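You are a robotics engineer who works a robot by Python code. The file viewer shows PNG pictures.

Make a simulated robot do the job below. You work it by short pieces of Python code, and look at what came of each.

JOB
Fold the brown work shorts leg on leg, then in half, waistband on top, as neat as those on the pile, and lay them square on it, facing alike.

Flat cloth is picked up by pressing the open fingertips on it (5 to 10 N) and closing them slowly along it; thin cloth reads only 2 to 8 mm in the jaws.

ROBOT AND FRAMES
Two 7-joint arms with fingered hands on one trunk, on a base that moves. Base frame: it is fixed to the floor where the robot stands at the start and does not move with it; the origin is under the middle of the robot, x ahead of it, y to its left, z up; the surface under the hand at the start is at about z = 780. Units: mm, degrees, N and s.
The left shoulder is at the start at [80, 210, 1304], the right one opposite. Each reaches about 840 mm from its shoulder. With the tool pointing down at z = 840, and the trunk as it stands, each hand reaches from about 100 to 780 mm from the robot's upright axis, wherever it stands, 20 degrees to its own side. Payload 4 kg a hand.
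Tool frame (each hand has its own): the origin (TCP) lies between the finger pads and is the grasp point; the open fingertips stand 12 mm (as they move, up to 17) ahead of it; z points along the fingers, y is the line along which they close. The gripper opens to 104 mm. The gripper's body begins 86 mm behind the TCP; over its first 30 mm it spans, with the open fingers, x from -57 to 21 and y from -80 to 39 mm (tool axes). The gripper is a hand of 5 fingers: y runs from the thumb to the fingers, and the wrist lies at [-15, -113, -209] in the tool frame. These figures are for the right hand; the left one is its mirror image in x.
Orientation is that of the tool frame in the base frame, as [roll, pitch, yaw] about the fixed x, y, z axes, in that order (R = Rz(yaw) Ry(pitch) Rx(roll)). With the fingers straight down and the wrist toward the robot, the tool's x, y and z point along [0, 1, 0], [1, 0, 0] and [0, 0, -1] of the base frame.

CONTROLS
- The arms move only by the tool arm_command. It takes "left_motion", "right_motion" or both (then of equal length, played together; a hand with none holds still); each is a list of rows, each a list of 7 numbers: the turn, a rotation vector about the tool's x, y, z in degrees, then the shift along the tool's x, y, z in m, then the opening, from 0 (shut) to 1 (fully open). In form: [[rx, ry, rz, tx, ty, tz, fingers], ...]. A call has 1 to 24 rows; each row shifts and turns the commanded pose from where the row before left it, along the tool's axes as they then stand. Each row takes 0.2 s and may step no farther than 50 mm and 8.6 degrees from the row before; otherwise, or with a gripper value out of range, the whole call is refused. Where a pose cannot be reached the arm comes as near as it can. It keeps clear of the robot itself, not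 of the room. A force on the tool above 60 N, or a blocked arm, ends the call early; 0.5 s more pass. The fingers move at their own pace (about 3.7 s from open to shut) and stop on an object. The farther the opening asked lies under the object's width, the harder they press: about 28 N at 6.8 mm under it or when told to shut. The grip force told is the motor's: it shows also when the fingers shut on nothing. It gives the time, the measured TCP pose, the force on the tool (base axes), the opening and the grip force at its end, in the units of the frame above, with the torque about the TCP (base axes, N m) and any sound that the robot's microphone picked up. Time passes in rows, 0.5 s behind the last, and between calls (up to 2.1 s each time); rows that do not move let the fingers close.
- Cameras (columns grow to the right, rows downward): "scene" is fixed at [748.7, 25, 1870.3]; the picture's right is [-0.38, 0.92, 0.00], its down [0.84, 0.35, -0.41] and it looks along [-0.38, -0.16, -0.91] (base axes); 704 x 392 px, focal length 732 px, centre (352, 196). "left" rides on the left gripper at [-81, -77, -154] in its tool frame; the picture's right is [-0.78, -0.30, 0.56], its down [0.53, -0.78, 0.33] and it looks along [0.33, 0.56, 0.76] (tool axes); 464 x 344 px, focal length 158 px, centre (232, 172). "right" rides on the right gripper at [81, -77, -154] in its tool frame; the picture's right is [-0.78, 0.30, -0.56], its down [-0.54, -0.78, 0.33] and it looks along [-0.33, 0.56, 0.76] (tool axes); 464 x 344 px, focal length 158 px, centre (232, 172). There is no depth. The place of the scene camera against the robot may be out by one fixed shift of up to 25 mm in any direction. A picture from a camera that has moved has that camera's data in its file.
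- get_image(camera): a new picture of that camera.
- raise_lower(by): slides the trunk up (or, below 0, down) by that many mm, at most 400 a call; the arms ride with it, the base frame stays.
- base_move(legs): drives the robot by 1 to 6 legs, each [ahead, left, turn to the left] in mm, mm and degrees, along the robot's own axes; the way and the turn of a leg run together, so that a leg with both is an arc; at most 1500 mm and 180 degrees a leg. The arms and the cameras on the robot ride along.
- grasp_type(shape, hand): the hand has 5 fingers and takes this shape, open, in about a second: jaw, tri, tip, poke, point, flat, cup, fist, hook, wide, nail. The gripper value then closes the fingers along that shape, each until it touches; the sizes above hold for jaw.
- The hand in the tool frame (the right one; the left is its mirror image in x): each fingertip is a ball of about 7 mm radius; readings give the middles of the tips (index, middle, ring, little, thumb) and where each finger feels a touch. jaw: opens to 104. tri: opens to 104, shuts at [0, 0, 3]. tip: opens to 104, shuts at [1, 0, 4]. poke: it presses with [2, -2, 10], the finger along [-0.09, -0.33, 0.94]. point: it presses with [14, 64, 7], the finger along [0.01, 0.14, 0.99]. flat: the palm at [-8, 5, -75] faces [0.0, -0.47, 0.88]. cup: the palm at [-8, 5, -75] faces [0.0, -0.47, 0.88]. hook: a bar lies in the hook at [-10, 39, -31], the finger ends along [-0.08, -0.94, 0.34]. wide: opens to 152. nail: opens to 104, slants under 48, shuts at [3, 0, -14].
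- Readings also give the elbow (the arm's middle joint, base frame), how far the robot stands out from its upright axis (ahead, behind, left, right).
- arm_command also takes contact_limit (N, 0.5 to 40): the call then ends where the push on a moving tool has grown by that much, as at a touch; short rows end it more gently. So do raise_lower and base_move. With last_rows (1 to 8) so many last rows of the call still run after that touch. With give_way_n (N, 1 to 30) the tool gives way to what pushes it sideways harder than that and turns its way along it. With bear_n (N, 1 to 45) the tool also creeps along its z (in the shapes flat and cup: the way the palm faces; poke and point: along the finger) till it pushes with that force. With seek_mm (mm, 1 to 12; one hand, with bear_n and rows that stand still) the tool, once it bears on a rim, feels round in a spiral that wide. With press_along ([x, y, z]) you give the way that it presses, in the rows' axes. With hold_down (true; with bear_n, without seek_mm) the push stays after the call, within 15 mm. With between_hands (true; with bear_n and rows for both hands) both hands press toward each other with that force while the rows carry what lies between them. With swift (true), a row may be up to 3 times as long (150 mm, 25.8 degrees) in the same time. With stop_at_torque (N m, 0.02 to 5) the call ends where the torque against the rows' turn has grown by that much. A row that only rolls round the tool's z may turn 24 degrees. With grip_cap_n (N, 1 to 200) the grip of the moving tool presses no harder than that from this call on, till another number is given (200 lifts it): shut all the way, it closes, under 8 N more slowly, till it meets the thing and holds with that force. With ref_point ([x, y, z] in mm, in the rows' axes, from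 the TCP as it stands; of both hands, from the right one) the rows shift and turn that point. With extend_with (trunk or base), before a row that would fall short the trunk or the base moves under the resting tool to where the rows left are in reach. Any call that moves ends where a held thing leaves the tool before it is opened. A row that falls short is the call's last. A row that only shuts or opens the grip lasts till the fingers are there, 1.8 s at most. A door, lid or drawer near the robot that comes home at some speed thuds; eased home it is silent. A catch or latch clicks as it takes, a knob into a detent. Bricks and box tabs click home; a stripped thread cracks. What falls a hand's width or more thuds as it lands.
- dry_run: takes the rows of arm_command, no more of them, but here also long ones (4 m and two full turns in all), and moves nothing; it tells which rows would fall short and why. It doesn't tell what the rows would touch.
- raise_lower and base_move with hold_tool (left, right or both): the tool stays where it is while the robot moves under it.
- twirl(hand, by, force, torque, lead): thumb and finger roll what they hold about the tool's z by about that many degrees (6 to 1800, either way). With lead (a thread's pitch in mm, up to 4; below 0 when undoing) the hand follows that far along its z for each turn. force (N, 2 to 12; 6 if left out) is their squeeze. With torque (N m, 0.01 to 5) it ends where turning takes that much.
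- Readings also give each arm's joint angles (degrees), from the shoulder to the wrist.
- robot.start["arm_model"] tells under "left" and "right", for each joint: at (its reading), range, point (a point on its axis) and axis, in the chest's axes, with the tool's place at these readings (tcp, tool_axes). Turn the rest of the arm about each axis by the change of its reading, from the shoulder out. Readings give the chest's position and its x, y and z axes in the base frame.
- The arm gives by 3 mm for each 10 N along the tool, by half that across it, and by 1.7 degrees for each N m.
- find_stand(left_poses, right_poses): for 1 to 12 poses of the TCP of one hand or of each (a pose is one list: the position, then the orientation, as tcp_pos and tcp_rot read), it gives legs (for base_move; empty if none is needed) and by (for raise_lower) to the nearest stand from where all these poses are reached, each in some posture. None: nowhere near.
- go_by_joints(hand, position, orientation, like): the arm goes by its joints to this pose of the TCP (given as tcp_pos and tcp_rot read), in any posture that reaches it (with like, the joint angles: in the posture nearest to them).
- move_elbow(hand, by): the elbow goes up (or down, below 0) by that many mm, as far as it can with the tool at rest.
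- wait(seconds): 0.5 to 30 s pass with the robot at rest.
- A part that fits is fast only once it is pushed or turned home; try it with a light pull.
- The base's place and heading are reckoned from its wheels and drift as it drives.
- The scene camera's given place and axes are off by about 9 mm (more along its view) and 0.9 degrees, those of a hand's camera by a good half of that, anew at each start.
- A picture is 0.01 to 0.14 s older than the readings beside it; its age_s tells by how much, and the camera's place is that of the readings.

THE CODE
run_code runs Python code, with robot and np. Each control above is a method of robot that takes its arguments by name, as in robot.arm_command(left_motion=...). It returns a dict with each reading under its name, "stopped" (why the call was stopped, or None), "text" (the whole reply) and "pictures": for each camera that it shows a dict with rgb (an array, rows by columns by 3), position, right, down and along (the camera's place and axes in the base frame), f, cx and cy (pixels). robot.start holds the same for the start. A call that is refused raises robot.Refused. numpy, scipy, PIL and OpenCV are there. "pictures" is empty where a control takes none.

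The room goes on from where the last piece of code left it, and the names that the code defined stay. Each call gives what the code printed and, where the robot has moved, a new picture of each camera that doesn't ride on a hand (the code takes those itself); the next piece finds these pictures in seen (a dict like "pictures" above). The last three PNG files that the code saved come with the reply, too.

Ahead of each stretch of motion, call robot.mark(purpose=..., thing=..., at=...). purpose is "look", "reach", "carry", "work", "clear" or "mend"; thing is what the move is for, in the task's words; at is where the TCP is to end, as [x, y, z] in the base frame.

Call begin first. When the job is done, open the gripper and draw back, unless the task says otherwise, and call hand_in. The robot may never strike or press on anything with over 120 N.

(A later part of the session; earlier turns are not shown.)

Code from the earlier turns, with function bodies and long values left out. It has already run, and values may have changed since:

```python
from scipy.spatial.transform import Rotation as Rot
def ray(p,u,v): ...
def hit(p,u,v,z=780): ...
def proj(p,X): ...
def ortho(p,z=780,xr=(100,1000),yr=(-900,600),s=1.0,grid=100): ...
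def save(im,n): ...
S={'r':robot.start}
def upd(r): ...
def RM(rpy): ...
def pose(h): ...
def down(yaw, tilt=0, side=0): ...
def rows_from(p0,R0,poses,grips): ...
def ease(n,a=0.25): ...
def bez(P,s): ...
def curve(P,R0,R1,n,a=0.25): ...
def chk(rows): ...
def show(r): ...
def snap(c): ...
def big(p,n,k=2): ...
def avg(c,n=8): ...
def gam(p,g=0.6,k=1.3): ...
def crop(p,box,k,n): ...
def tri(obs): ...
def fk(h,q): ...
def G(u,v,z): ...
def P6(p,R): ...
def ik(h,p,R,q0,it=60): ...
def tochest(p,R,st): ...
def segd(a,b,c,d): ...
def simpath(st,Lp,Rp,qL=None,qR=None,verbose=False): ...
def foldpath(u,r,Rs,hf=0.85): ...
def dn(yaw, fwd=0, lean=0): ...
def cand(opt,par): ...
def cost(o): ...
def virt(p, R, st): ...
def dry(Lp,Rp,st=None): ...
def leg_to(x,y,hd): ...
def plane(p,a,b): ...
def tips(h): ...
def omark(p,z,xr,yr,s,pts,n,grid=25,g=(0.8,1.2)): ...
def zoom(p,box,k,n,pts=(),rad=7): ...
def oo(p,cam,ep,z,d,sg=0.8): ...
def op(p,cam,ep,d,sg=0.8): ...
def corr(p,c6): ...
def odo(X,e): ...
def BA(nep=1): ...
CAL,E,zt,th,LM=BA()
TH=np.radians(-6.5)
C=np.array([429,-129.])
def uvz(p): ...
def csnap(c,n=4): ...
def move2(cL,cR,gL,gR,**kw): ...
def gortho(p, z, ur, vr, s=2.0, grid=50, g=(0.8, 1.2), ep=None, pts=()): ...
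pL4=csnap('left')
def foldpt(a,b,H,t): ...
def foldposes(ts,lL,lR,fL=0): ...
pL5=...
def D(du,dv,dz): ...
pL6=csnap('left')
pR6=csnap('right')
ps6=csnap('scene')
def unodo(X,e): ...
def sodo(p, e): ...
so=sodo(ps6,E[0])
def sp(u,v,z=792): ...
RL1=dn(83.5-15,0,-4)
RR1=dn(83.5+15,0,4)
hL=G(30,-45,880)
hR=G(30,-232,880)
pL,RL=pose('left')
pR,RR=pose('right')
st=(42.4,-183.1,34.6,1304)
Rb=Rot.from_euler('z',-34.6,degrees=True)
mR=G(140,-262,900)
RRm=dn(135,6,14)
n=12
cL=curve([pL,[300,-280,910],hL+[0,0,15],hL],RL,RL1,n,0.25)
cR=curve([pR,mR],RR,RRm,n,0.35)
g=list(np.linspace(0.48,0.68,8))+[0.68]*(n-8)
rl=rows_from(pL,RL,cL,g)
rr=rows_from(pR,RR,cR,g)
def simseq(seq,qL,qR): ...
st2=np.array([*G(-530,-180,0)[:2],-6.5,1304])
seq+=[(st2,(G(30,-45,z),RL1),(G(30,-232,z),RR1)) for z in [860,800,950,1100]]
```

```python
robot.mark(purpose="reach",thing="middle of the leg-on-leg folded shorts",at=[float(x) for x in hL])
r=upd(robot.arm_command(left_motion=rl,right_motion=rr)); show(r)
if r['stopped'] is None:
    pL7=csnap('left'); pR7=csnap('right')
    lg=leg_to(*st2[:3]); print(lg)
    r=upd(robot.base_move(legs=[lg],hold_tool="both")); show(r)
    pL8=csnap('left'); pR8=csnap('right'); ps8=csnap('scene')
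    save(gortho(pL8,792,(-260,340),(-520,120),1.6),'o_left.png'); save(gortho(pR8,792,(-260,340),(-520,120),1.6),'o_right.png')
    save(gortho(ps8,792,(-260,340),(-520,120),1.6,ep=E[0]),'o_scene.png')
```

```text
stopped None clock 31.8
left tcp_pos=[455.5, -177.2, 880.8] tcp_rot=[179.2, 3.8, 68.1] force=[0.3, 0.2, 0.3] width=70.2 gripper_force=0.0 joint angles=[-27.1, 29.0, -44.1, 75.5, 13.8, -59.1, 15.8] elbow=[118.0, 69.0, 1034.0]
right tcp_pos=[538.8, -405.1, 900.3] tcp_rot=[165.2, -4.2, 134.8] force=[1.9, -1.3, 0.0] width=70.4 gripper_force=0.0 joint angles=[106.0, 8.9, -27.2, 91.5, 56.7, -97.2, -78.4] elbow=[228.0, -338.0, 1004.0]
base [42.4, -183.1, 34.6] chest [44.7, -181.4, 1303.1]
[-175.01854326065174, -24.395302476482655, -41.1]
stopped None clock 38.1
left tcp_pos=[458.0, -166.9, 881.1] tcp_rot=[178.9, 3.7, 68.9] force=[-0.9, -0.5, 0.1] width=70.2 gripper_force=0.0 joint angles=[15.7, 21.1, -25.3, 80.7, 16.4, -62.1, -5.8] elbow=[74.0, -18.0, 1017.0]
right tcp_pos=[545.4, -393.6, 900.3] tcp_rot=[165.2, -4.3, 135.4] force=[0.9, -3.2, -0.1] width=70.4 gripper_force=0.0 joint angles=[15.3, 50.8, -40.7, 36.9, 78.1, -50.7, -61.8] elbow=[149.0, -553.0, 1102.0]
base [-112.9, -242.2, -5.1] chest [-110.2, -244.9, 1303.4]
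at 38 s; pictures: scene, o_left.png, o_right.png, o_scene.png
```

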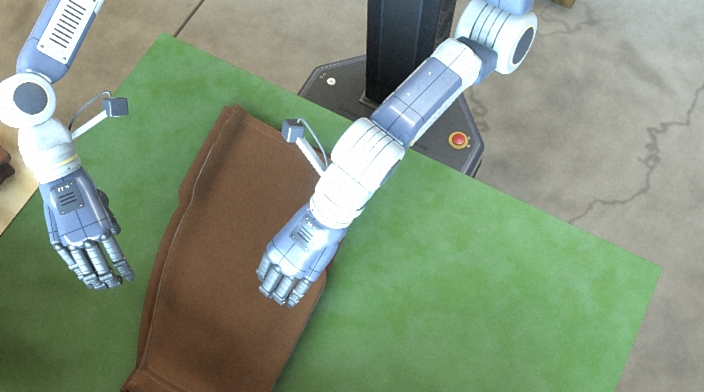

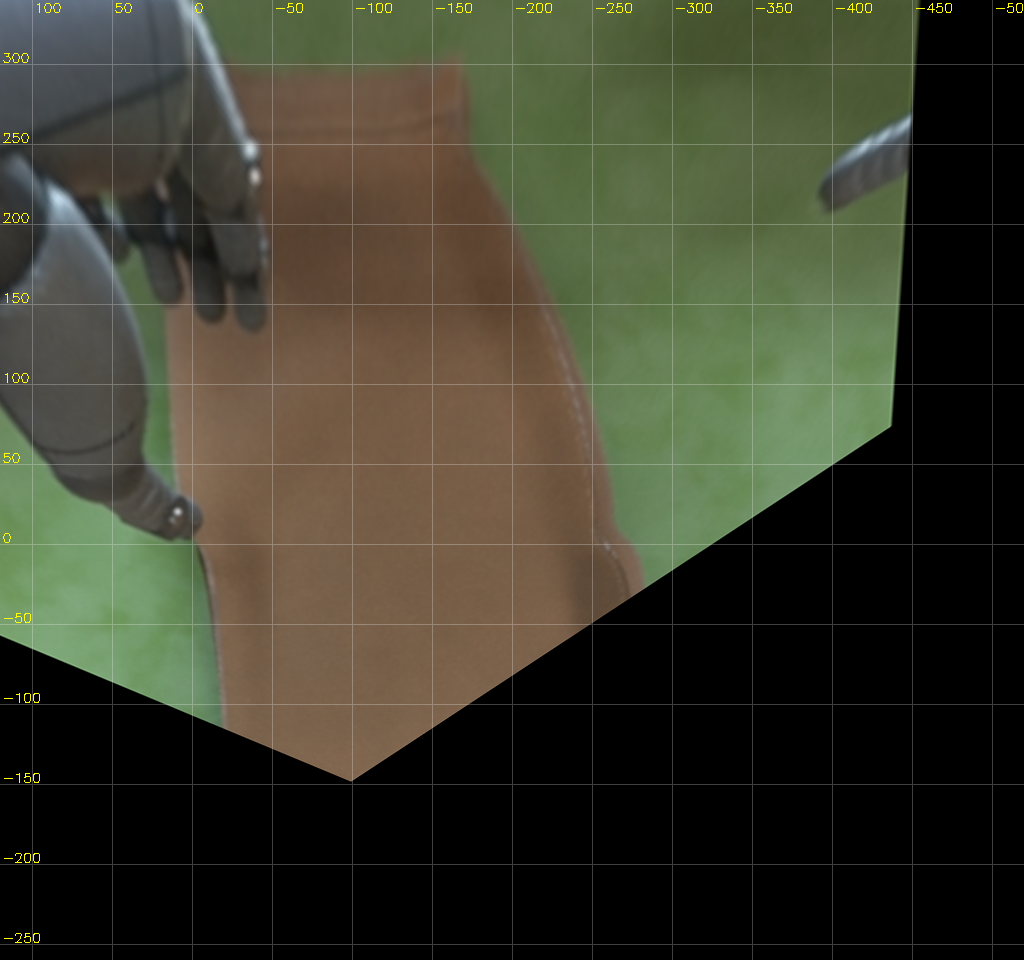

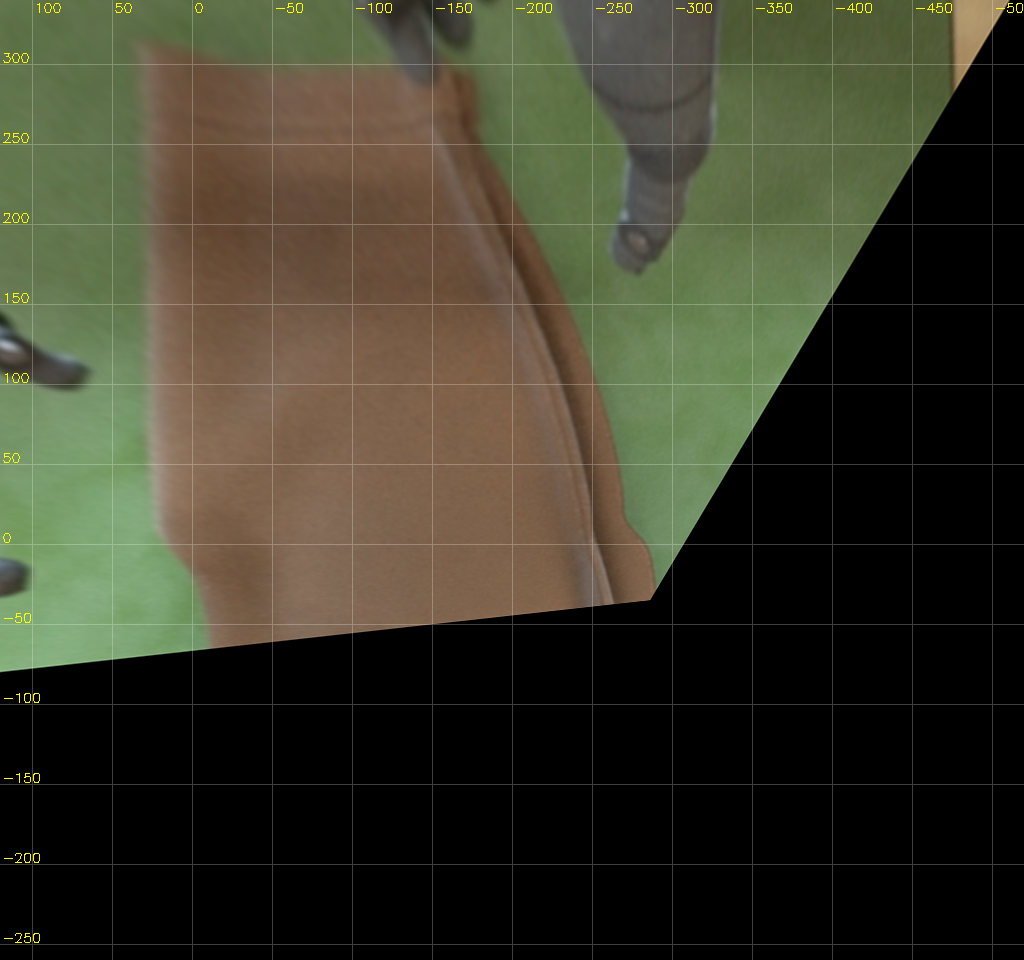

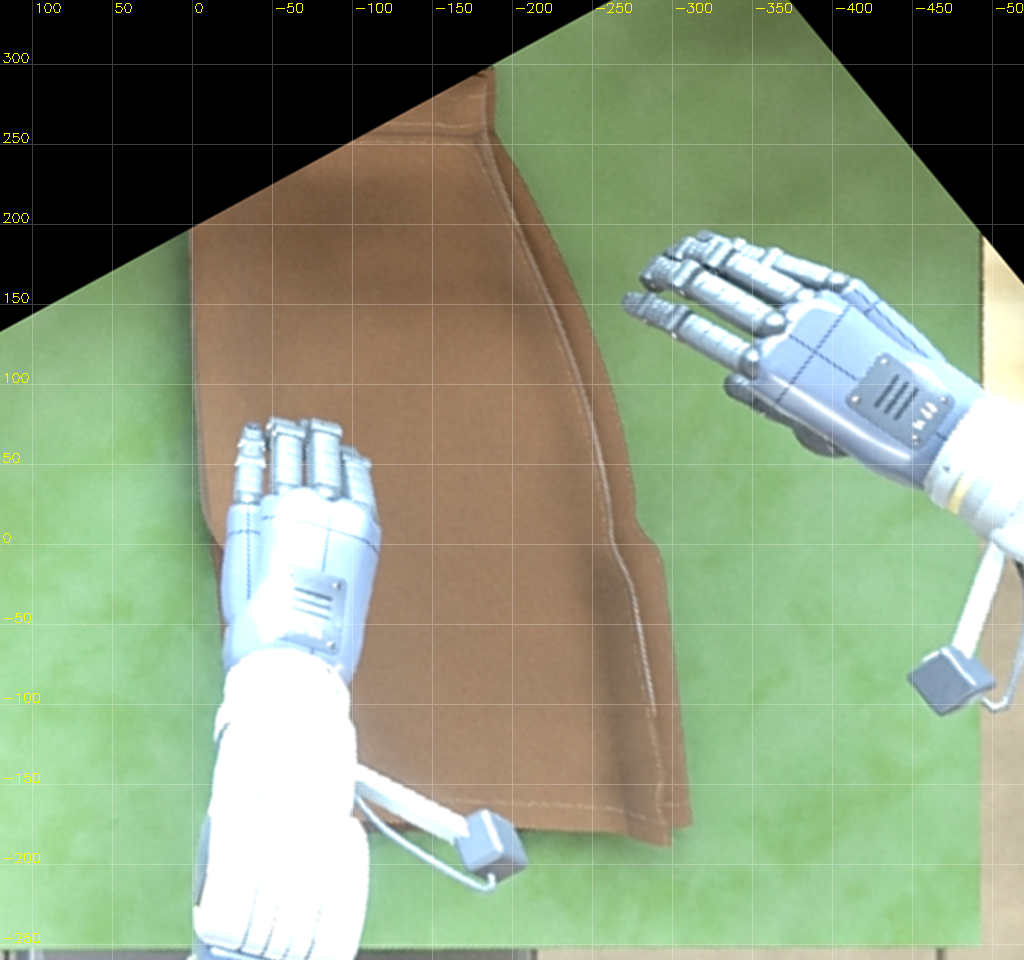

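```python
def compose(e,dth,c0,t):
    # odometry error e followed by a turn dth about c0 and a shift t
    c=np.array([42,-183,0.]); Rz=Rot.from_euler('z',dth,degrees=True); c0=np.r_[c0,0]
    q=Rz.apply(odo(c,e)-c0)+c0+np.r_[t,0]; return np.array([q[0]-c[0],q[1]-c[1],e[2]+dth])
E1=E[0].copy(); E2=compose(E1,0.95,C,np.array([1.5,9.5])); print(E2)
C=C+[1.5,9.5]; TH+=np.radians(0.95); U=np.array([np.cos(TH),np.sin(TH)]); V=np.array([-U[1],U[0]])
yaw0=90+np.degrees(TH)+0.7
RL1=dn(yaw0-15,0,-4); RR1=dn(yaw0+15,0,4)
gL=G(35,-42,803); gR=G(38,-233,803)
pL,RL=pose('left'); pR,RR=pose('right'); n=9
cL=curve([pL,gL+[0,0,40],gL],RL,RL1,n,0.3); cR=curve([pR,gR+[15,-5,80],gR+[0,0,40],gR],RR,RR1,n,0.3)
rl=rows_from(pL,RL,cL,[0.68]*n); rr=rows_from(pR,RR,cR,[0.68]*n); print(chk(rl),chk(rr))
t=robot.dry_run(left_motion=rl,right_motion=rr)['text']; print(t)
if t.startswith('every'):
    robot.mark(purpose="reach",thing="middle of the leg-on-leg folded shorts",at=[float(x) for x in G(35,-42,796)])
    r=upd(robot.arm_command(left_motion=rl,right_motion=rr)); show(r)
    still=[[0,0,0,0,0,0,0.68]]*6
    r=upd(robot.arm_command(left_motion=still,right_motion=still,bear_n=8)); print(r['text'])
    pL9=csnap('left'); pR9=csnap('right')
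    big(gam(pL9,0.7,1.2),'left.png'); big(gam(pR9,0.7,1.2),'right.png')
    print([uvz(x) for x in tips('left')],[uvz(x) for x in tips('right')])
```

```text
[0.76895411 5.31166747 0.56134934]
(np.float64(0.19), np.float64(12.4), 9) (np.float64(5.81), np.float64(25.2), 9)
every row is in reach
left fingertips at the last pose, as now bent (base frame): [[499.0, -185.0, 800.0], [505.0, -170.0, 799.0], [511.0, -153.0, 802.0], [517.0, -139.0, 814.0], [421.0, -151.0, 799.0]]
right fingertips at the last pose, as now bent (base frame): [[486.0, -342.0, 800.0], [490.0, -359.0, 799.0], [493.0, -376.0, 802.0], [495.0, -390.0, 813.0], [404.0, -363.0, 799.0]]
stopped None clock 41.0
left tcp_pos=[461.7, -165.3, 803.1] tcp_rot=[179.1, 3.8, 69.9] force=[-0.5, 0.5, 1.1] width=70.2 gripper_force=0.1 joint angles=[14.4, 19.9, -25.1, 67.2, 17.1, -48.0, -8.2] elbow=[69.0, -22.0, 1015.0]
right tcp_pos=[446.3, -356.2, 802.5] tcp_rot=[178.8, -4.1, 100.2] force=[0.4, -0.6, 2.2] width=70.4 gripper_force=0.1 joint angles=[15.6, 26.8, -48.0, 63.3, 14.8, -44.2, 14.4] elbow=[55.0, -519.0, 1030.0]
base [-112.8, -242.2, -5.1] chest [-110.3, -244.6, 1303.4]
clock: 42.6
left_tcp_pos: [462.1, -165.8, 795.0]
left_tcp_rot: [178.9, 3.7, 70.0]
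left_force: [-2.4, 1.6, 6.9]
left_mean force: [-0.87, 0.62, 3.08]
left_ft_torque: [0.08, -0.2, 0.13]
left_width: 70.0
left_gripper_force: 0.0
left_shape: jaw
left_fingertips: [[-6.1, 42.2, 4.7], [10.5, 42.0, 3.8], [27.5, 43.0, 0.2], [42.8, 44.8, -13.3], [0.4, -43.7, 3.4]]
left_joint angles: [14.0, 20.1, -25.1, 65.1, 17.3, -46.0, -8.4]
left_elbow: [70.0, -22.0, 1016.0]
right_tcp_pos: [446.0, -355.5, 796.2]
right_tcp_rot: [178.7, -4.1, 100.2]
right_force: [1.5, -1.1, 6.0]
right_mean force: [1.22, -0.5, 3.39]
right_ft_torque: [-0.04, 0.22, 0.15]
right_width: 70.4
right_gripper_force: 0.0
right_shape: jaw
right_fingertips: [[6.4, 42.4, 3.7], [-10.5, 42.2, 3.6], [-27.5, 42.6, 0.2], [-41.5, 42.2, -12.0], [-0.3, -42.4, 3.0]]
right_joint angles: [15.1, 26.9, -47.9, 61.7, 14.8, -42.7, 14.5]
right_elbow: [56.0, -518.0, 1030.0]
left joints allow a turn about the tool's z of: [80.0, -110.0]
right joints allow a turn about the tool's z of: [100.0, -80.0]
trunk travel left (down, up): [-678.0, 162.0]
robot x, y, heading: [-112.8, -242.2, -5.1]
stands out: [640.0, 270.0, 300.0, 330.0]
chest position: [-112.1, -244.4, 1303.5]
chest axes: [[0.9954, -0.096, -0.0012], [0.096, 0.9954, -0.0001], [0.0012, 0.0, 1.0]]
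[array([ 75.3, -59.7, 791.5]), array([ 79.2, -43.6, 791.3]), array([ 84.4, -27.1, 793.8]), array([ 89.9, -11.9, 806.4]), array([ -6.3, -32. , 790.7])] [array([  77.3, -215.5,  793.9]), array([  81.7, -231.8,  792.8]), array([  86.7, -248.3,  795. ]), array([  90.1, -262.7,  806.2]), array([  -2.5, -244.9,  792.2])]
at 43 s; pictures: scene, left.png, right.png
```

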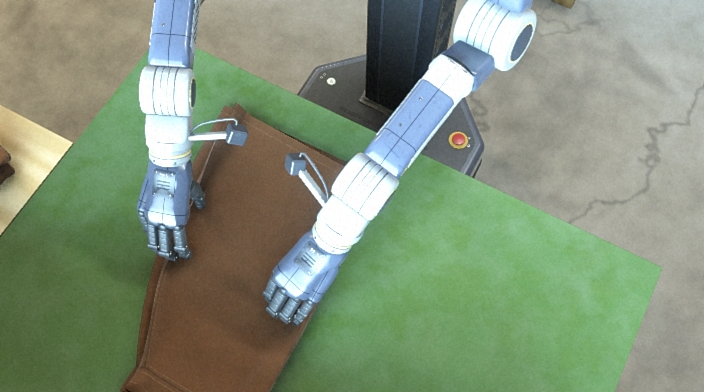

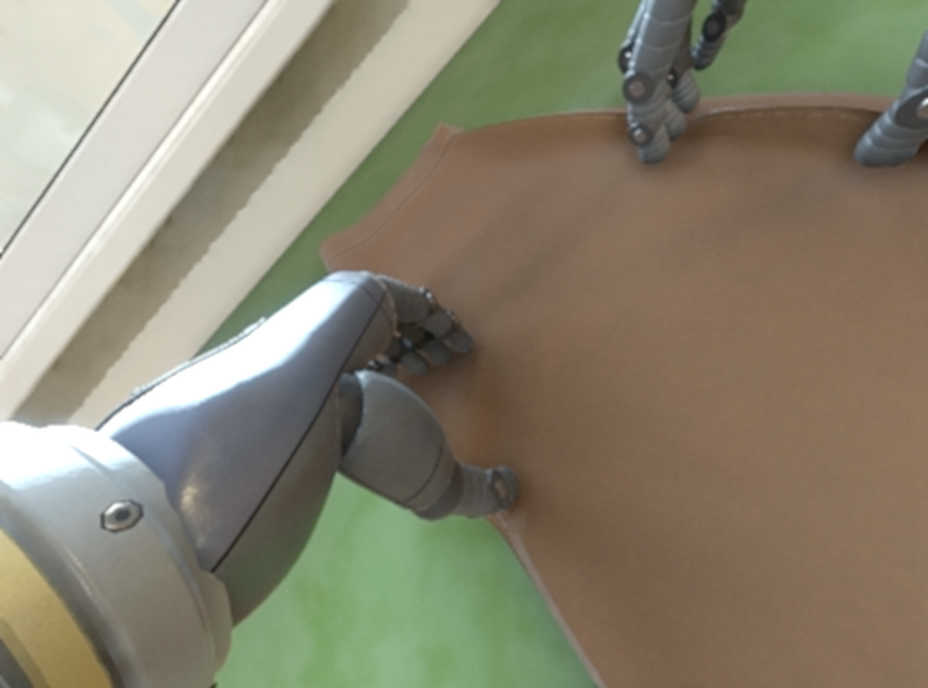

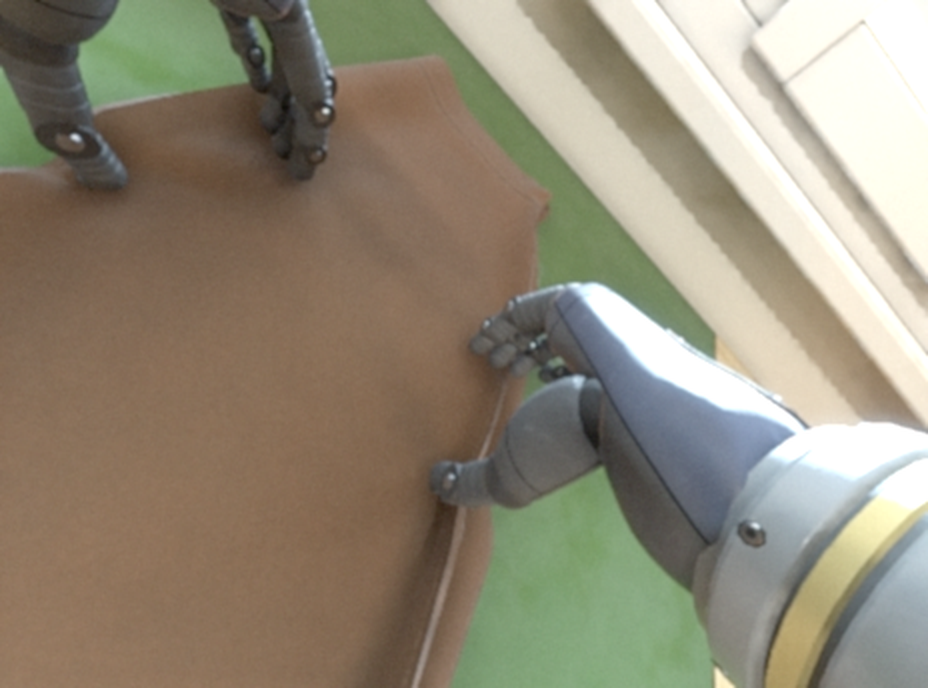

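```python
gs=[0.68,0.68]+list(np.linspace(0.68,0,15)[1:])+[0,0,0]
rows=[[0,0,0,0,0,0,float(g)] for g in gs]
robot.mark(purpose="work",thing="pinch the shorts at the cross-fold line",at=[float(x) for x in G(35,-42,795)])
r=upd(robot.arm_command(left_motion=rows,right_motion=rows,bear_n=9)); print(r['text'])
pL9=csnap('left'); pR9=csnap('right'); ps9=csnap('scene')
big(gam(pL9,0.7,1.2),'left.png'); big(gam(pR9,0.7,1.2),'right.png')
save(gortho(ps9,792,(-260,340),(-420,120),1.8,ep=E2),'o_scene.png')
```

```text
clock: 52.4
left_tcp_pos: [463.3, -167.7, 795.0]
left_tcp_rot: [178.4, 3.6, 69.7]
left_force: [-0.8, -2.8, 10.4]
left_mean force: [0.02, -0.73, 8.9]
left_ft_torque: [0.09, -0.41, -0.06]
left_width: 9.7
left_gripper_force: 27.9
left_shape: jaw
left_fingertips: [[-1.7, 12.7, 4.5], [10.9, 12.0, 3.1], [27.1, 9.4, 1.3], [43.1, 9.4, -11.7], [-0.7, -3.9, -0.2]]
left_joint angles: [13.8, 20.1, -25.1, 64.8, 17.6, -45.2, -8.9]
left_elbow: [70.0, -22.0, 1016.0]
right_tcp_pos: [447.9, -354.4, 794.9]
right_tcp_rot: [178.3, -4.0, 100.3]
right_force: [2.1, -1.0, 8.0]
right_mean force: [1.59, -0.78, 8.59]
right_ft_torque: [0.08, -0.22, 0.42]
right_width: 9.7
right_gripper_force: 27.9
right_shape: jaw
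right_fingertips: [[7.0, 12.5, 3.4], [-11.1, 11.0, 2.8], [-28.2, 8.2, 1.4], [-43.0, 9.8, -11.8], [3.1, -2.3, 0.0]]
right_joint angles: [14.4, 27.1, -47.6, 60.9, 14.6, -41.9, 14.7]
right_elbow: [58.0, -517.0, 1030.0]
left joints allow a turn about the tool's z of: [80.0, -110.0]
right joints allow a turn about the tool's z of: [90.0, -80.0]
trunk travel left (down, up): [-678.0, 162.0]
robot x, y, heading: [-112.8, -242.2, -5.1]
stands out: [620.0, 270.0, 300.0, 330.0]
chest position: [-112.7, -244.8, 1303.4]
chest axes: [[0.9954, -0.0961, -0.0007], [0.0961, 0.9954, 0.0003], [0.0007, -0.0003, 1.0]]
at 52 s; pictures: scene, left.png, right.png, o_scene.png
```

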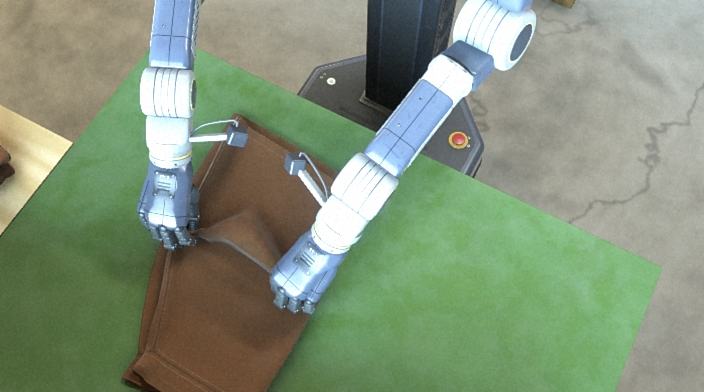

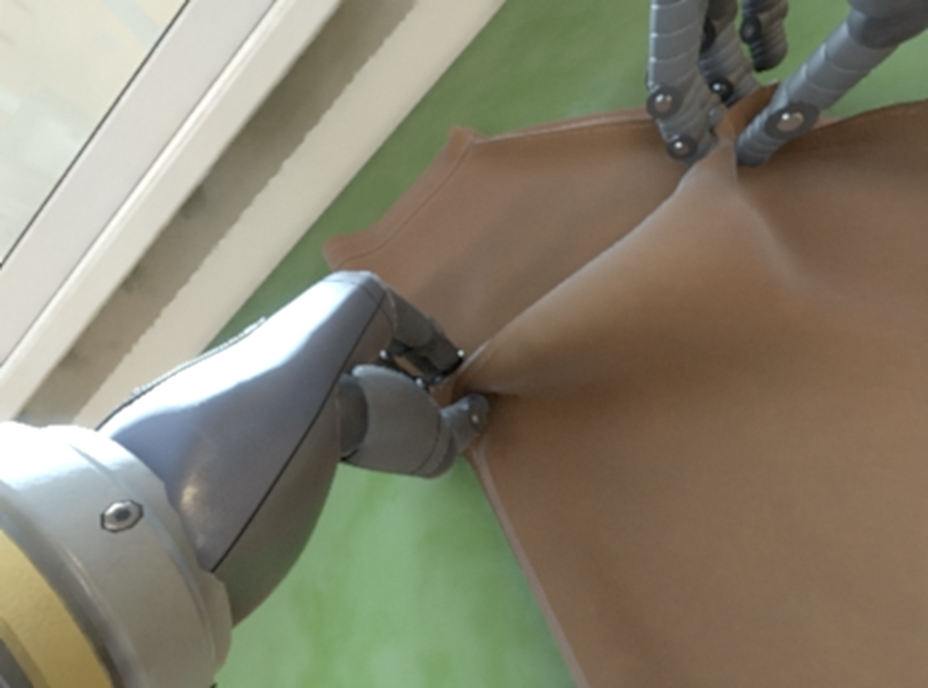

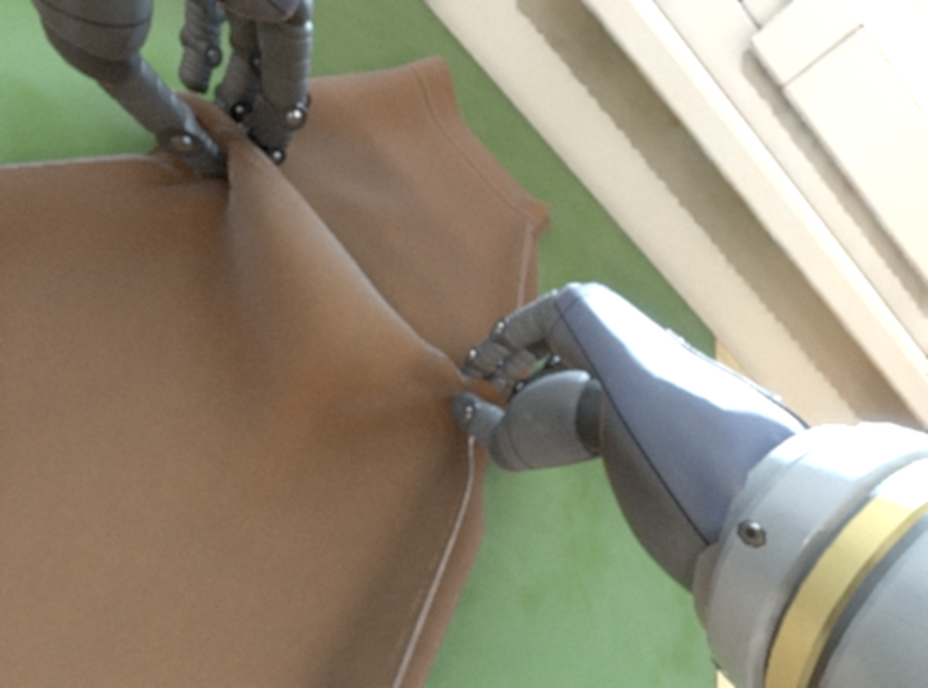

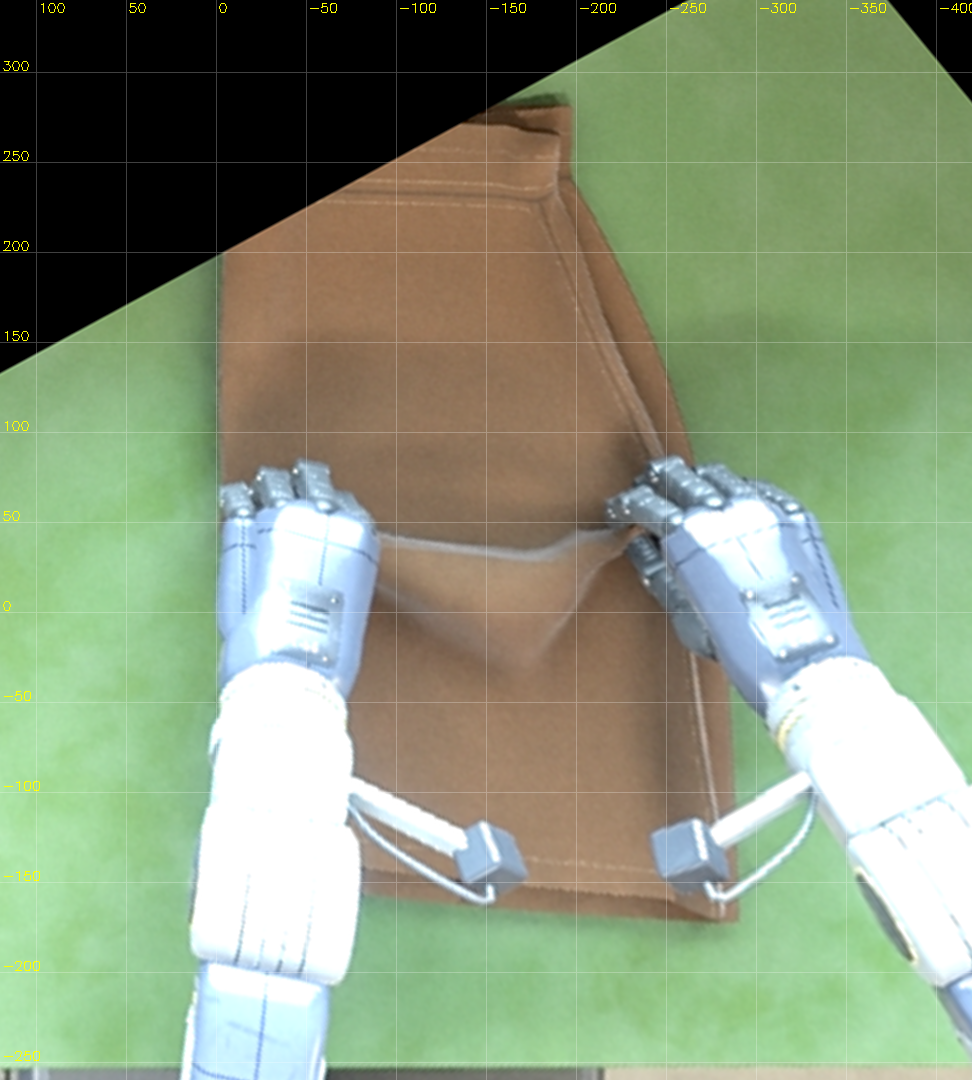

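```python
crop(gam(pL9,0.7,1.2),(300,10,464,130),7,'c1.png')
crop(gam(pR9,0.7,1.2),(190,130,320,290),7,'c2.png')
crop(gam(ps9,0.7,1.2),(120,100,280,300),5,'c3.png')
```

```text
at 52 s; pictures: c1.png, c2.png, c3.png
```

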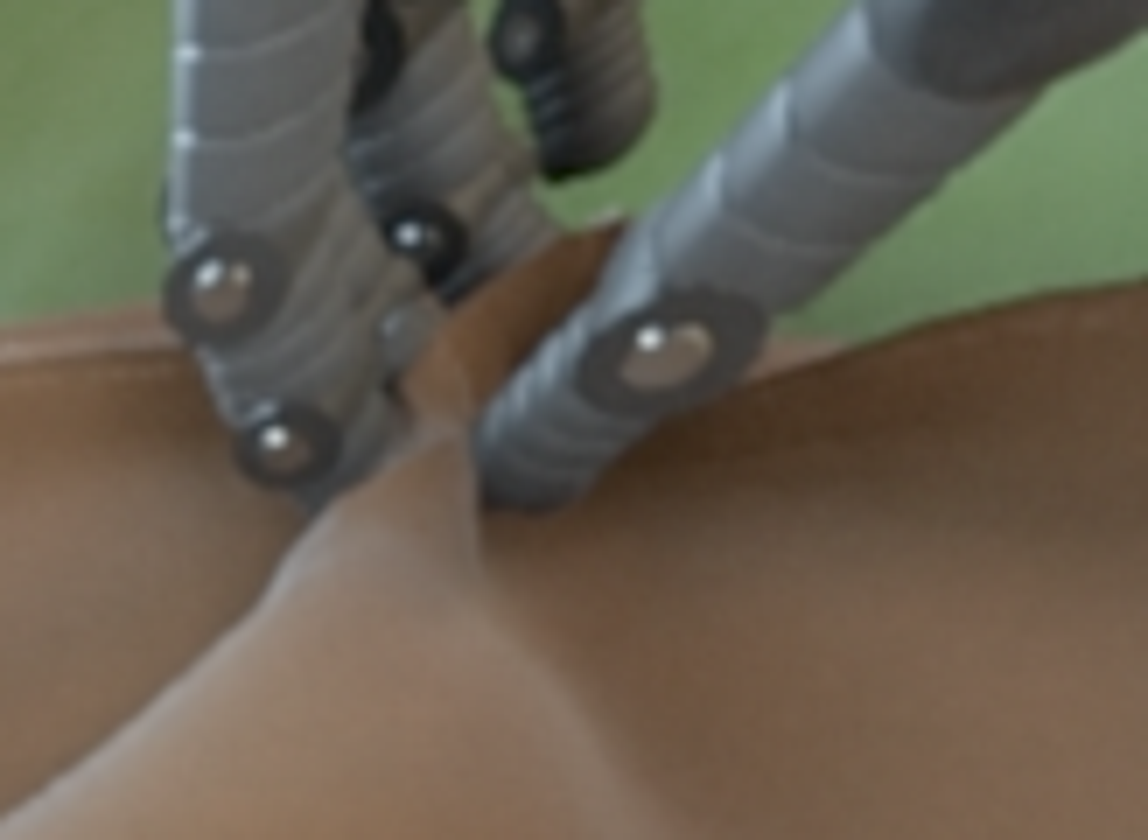

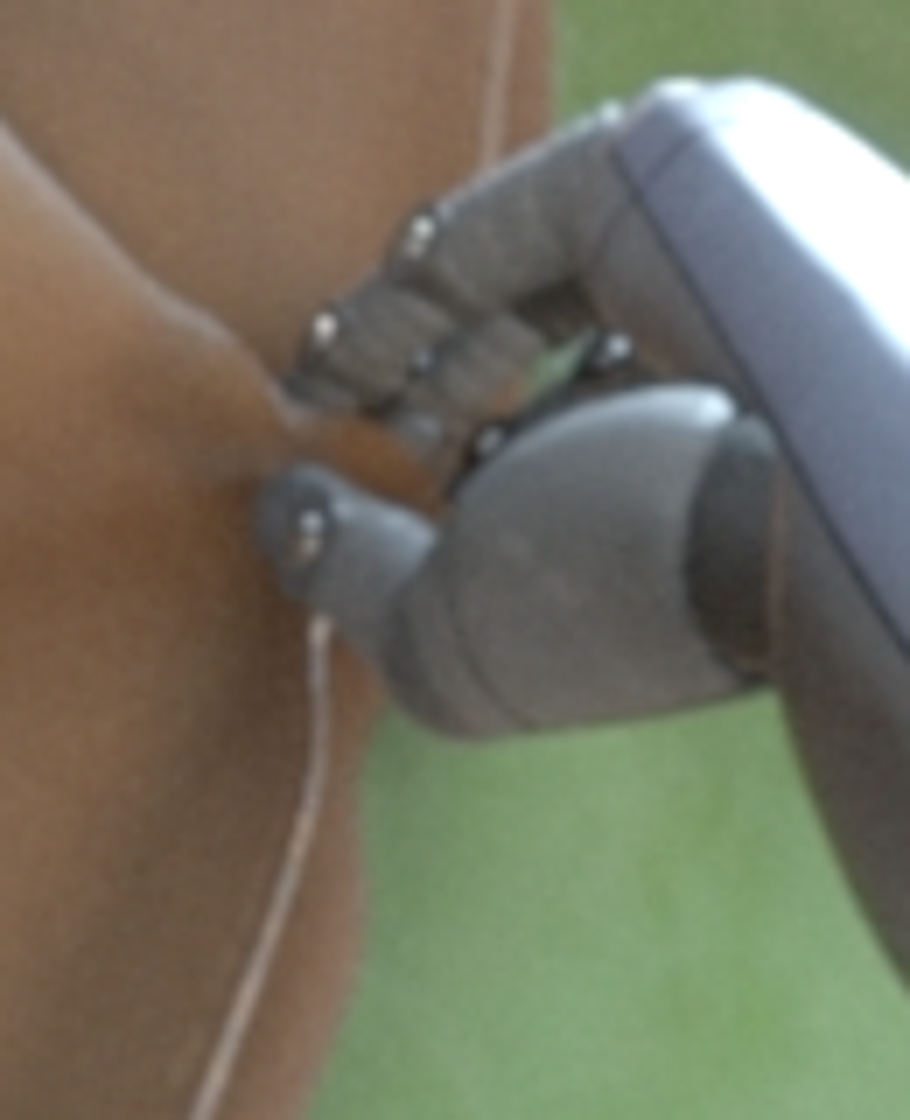

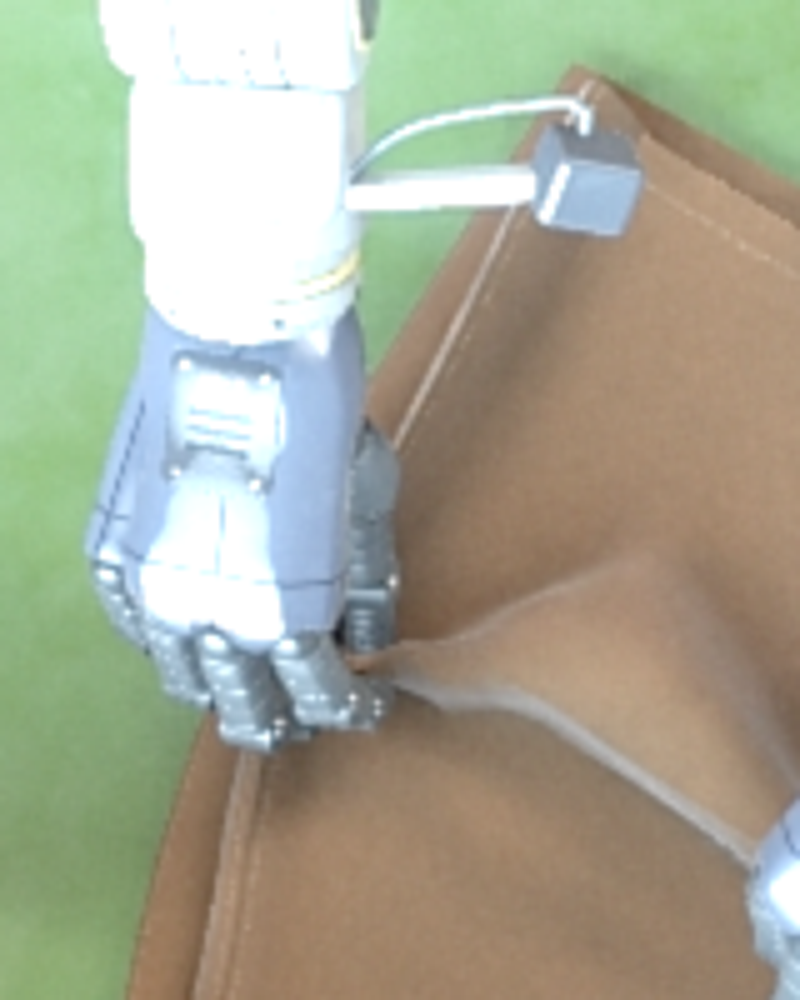

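```python
def shift_rows(h,offs,g):
    p,R=pose(h); return rows_from(p,R,[(p+o,R) for o in offs],[g]*len(offs))
offs=[D(0,0,z) for z in 50*ease(7,0.3)]
robot.mark(purpose="work",thing="fold the shorts in half by lifting their middle",at=[float(x) for x in G(35,-42,1090)])
r=upd(robot.arm_command(left_motion=shift_rows('left',offs,0),right_motion=shift_rows('right',offs,0))); show(r)
pL10=csnap('left'); pR10=csnap('right'); ps10=csnap('scene')
big(gam(pL10,0.7,1.2),'left.png'); big(gam(pR10,0.7,1.2),'right.png')
save(gortho(ps10,792,(-260,340),(-420,120),1.8,ep=E2),'o_scene.png')
```

```text
stopped None clock 54.3
left tcp_pos=[461.3, -166.6, 839.0] tcp_rot=[178.9, 3.8, 70.2] force=[0.4, -1.1, -1.1] width=9.0 gripper_force=27.9 joint angles=[14.4, 19.9, -24.4, 73.8, 15.7, -54.4, -6.3] elbow=[69.0, -22.0, 1015.0]
right tcp_pos=[446.5, -354.1, 839.8] tcp_rot=[178.9, -4.0, 100.4] force=[2.3, 0.8, -0.1] width=5.1 gripper_force=28.2 joint angles=[16.1, 27.2, -46.7, 70.0, 14.5, -51.3, 14.4] elbow=[57.0, -521.0, 1030.0]
base [-112.8, -242.2, -5.1] chest [-110.1, -244.6, 1303.4]
at 54 s; pictures: scene, left.png, right.png, o_scene.png
```

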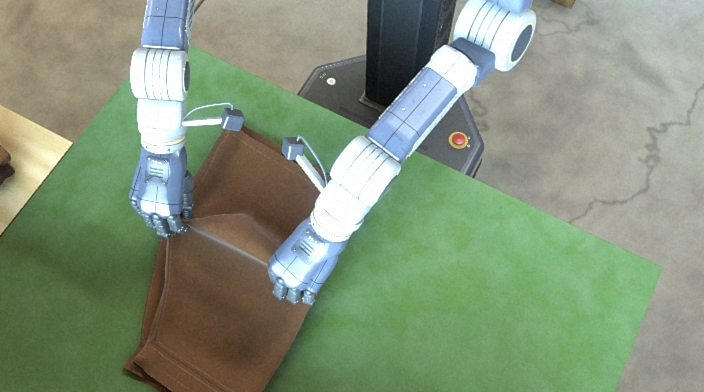

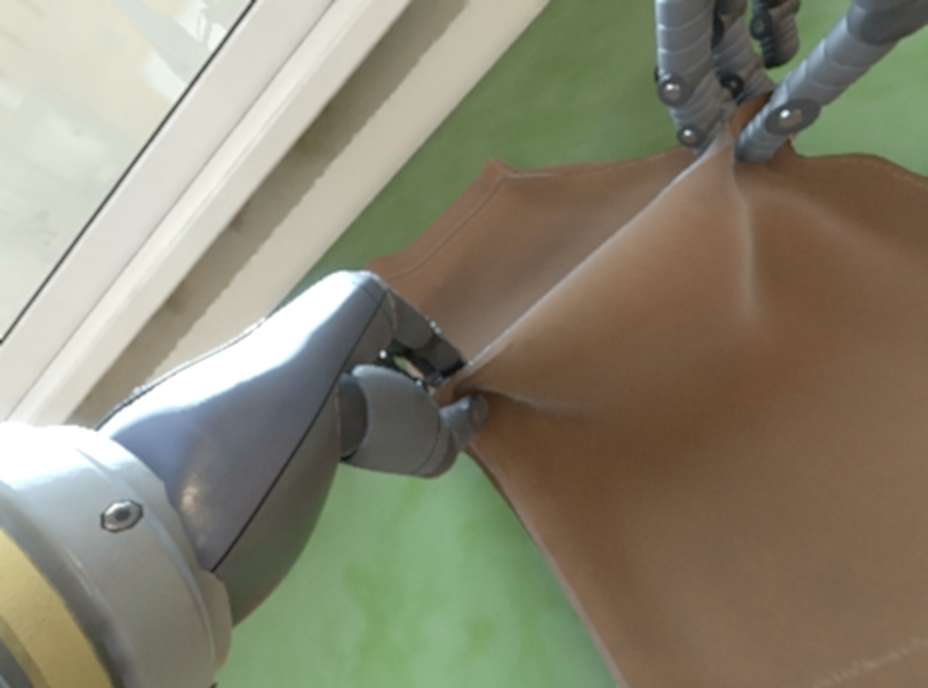

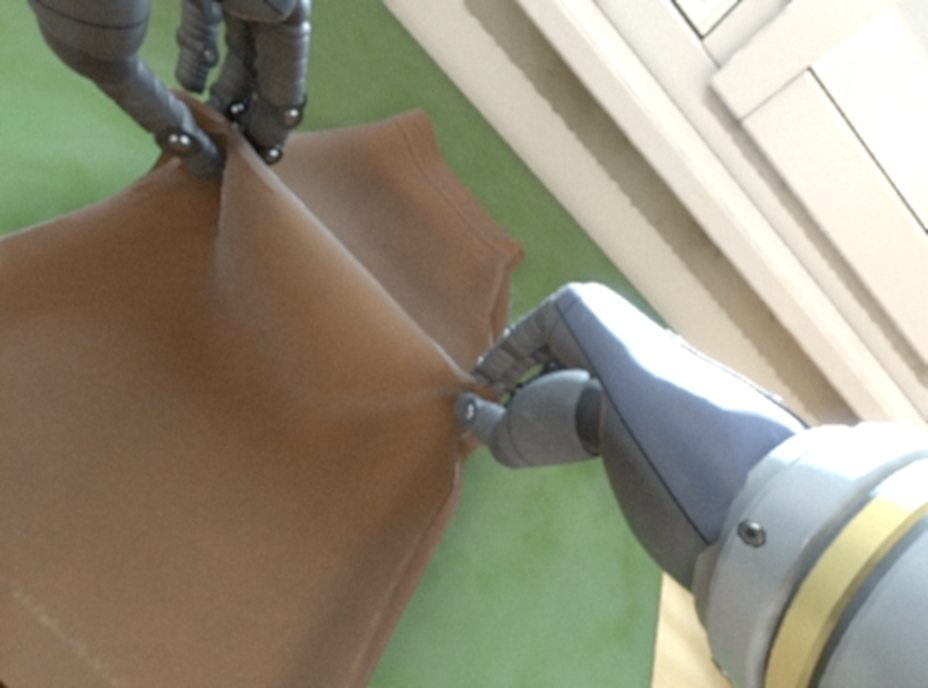

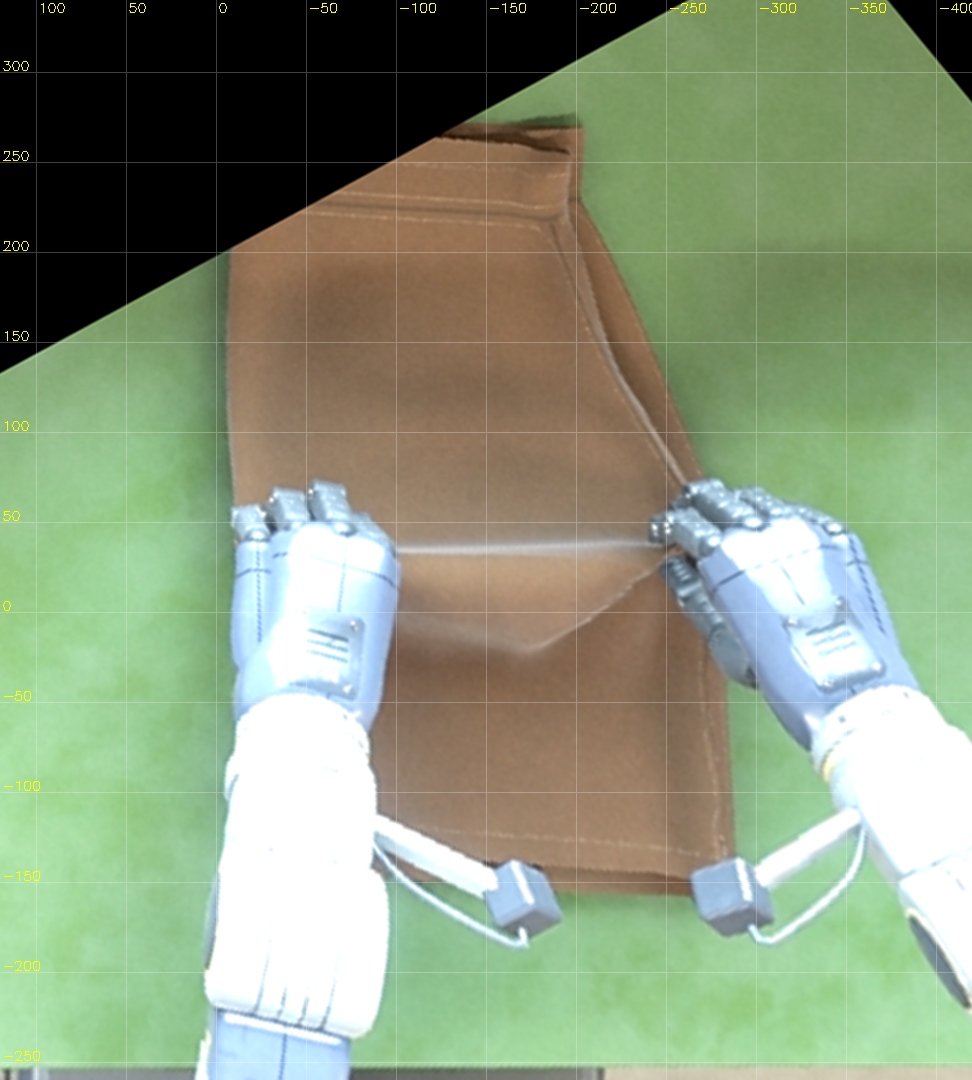

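```python
pL10=csnap('left',10); pR10=csnap('right',10)
crop(gam(pL10,0.7,1.2),(300,10,464,130),7,'c1.png')
crop(gam(pR10,0.7,1.3),(190,110,310,290),7,'c2.png')
crop(gam(ps10,0.7,1.2),(110,100,280,330),5,'c3.png')
print(S['r']['right_fingertips'])
```

```text
[[1.0, 12.4, 4.1], [-11.9, 8.7, 2.8], [-27.2, 6.3, -0.3], [-41.6, 7.0, -11.1], [2.4, -3.3, 1.0]]
at 54 s; pictures: c1.png, c2.png, c3.png
```

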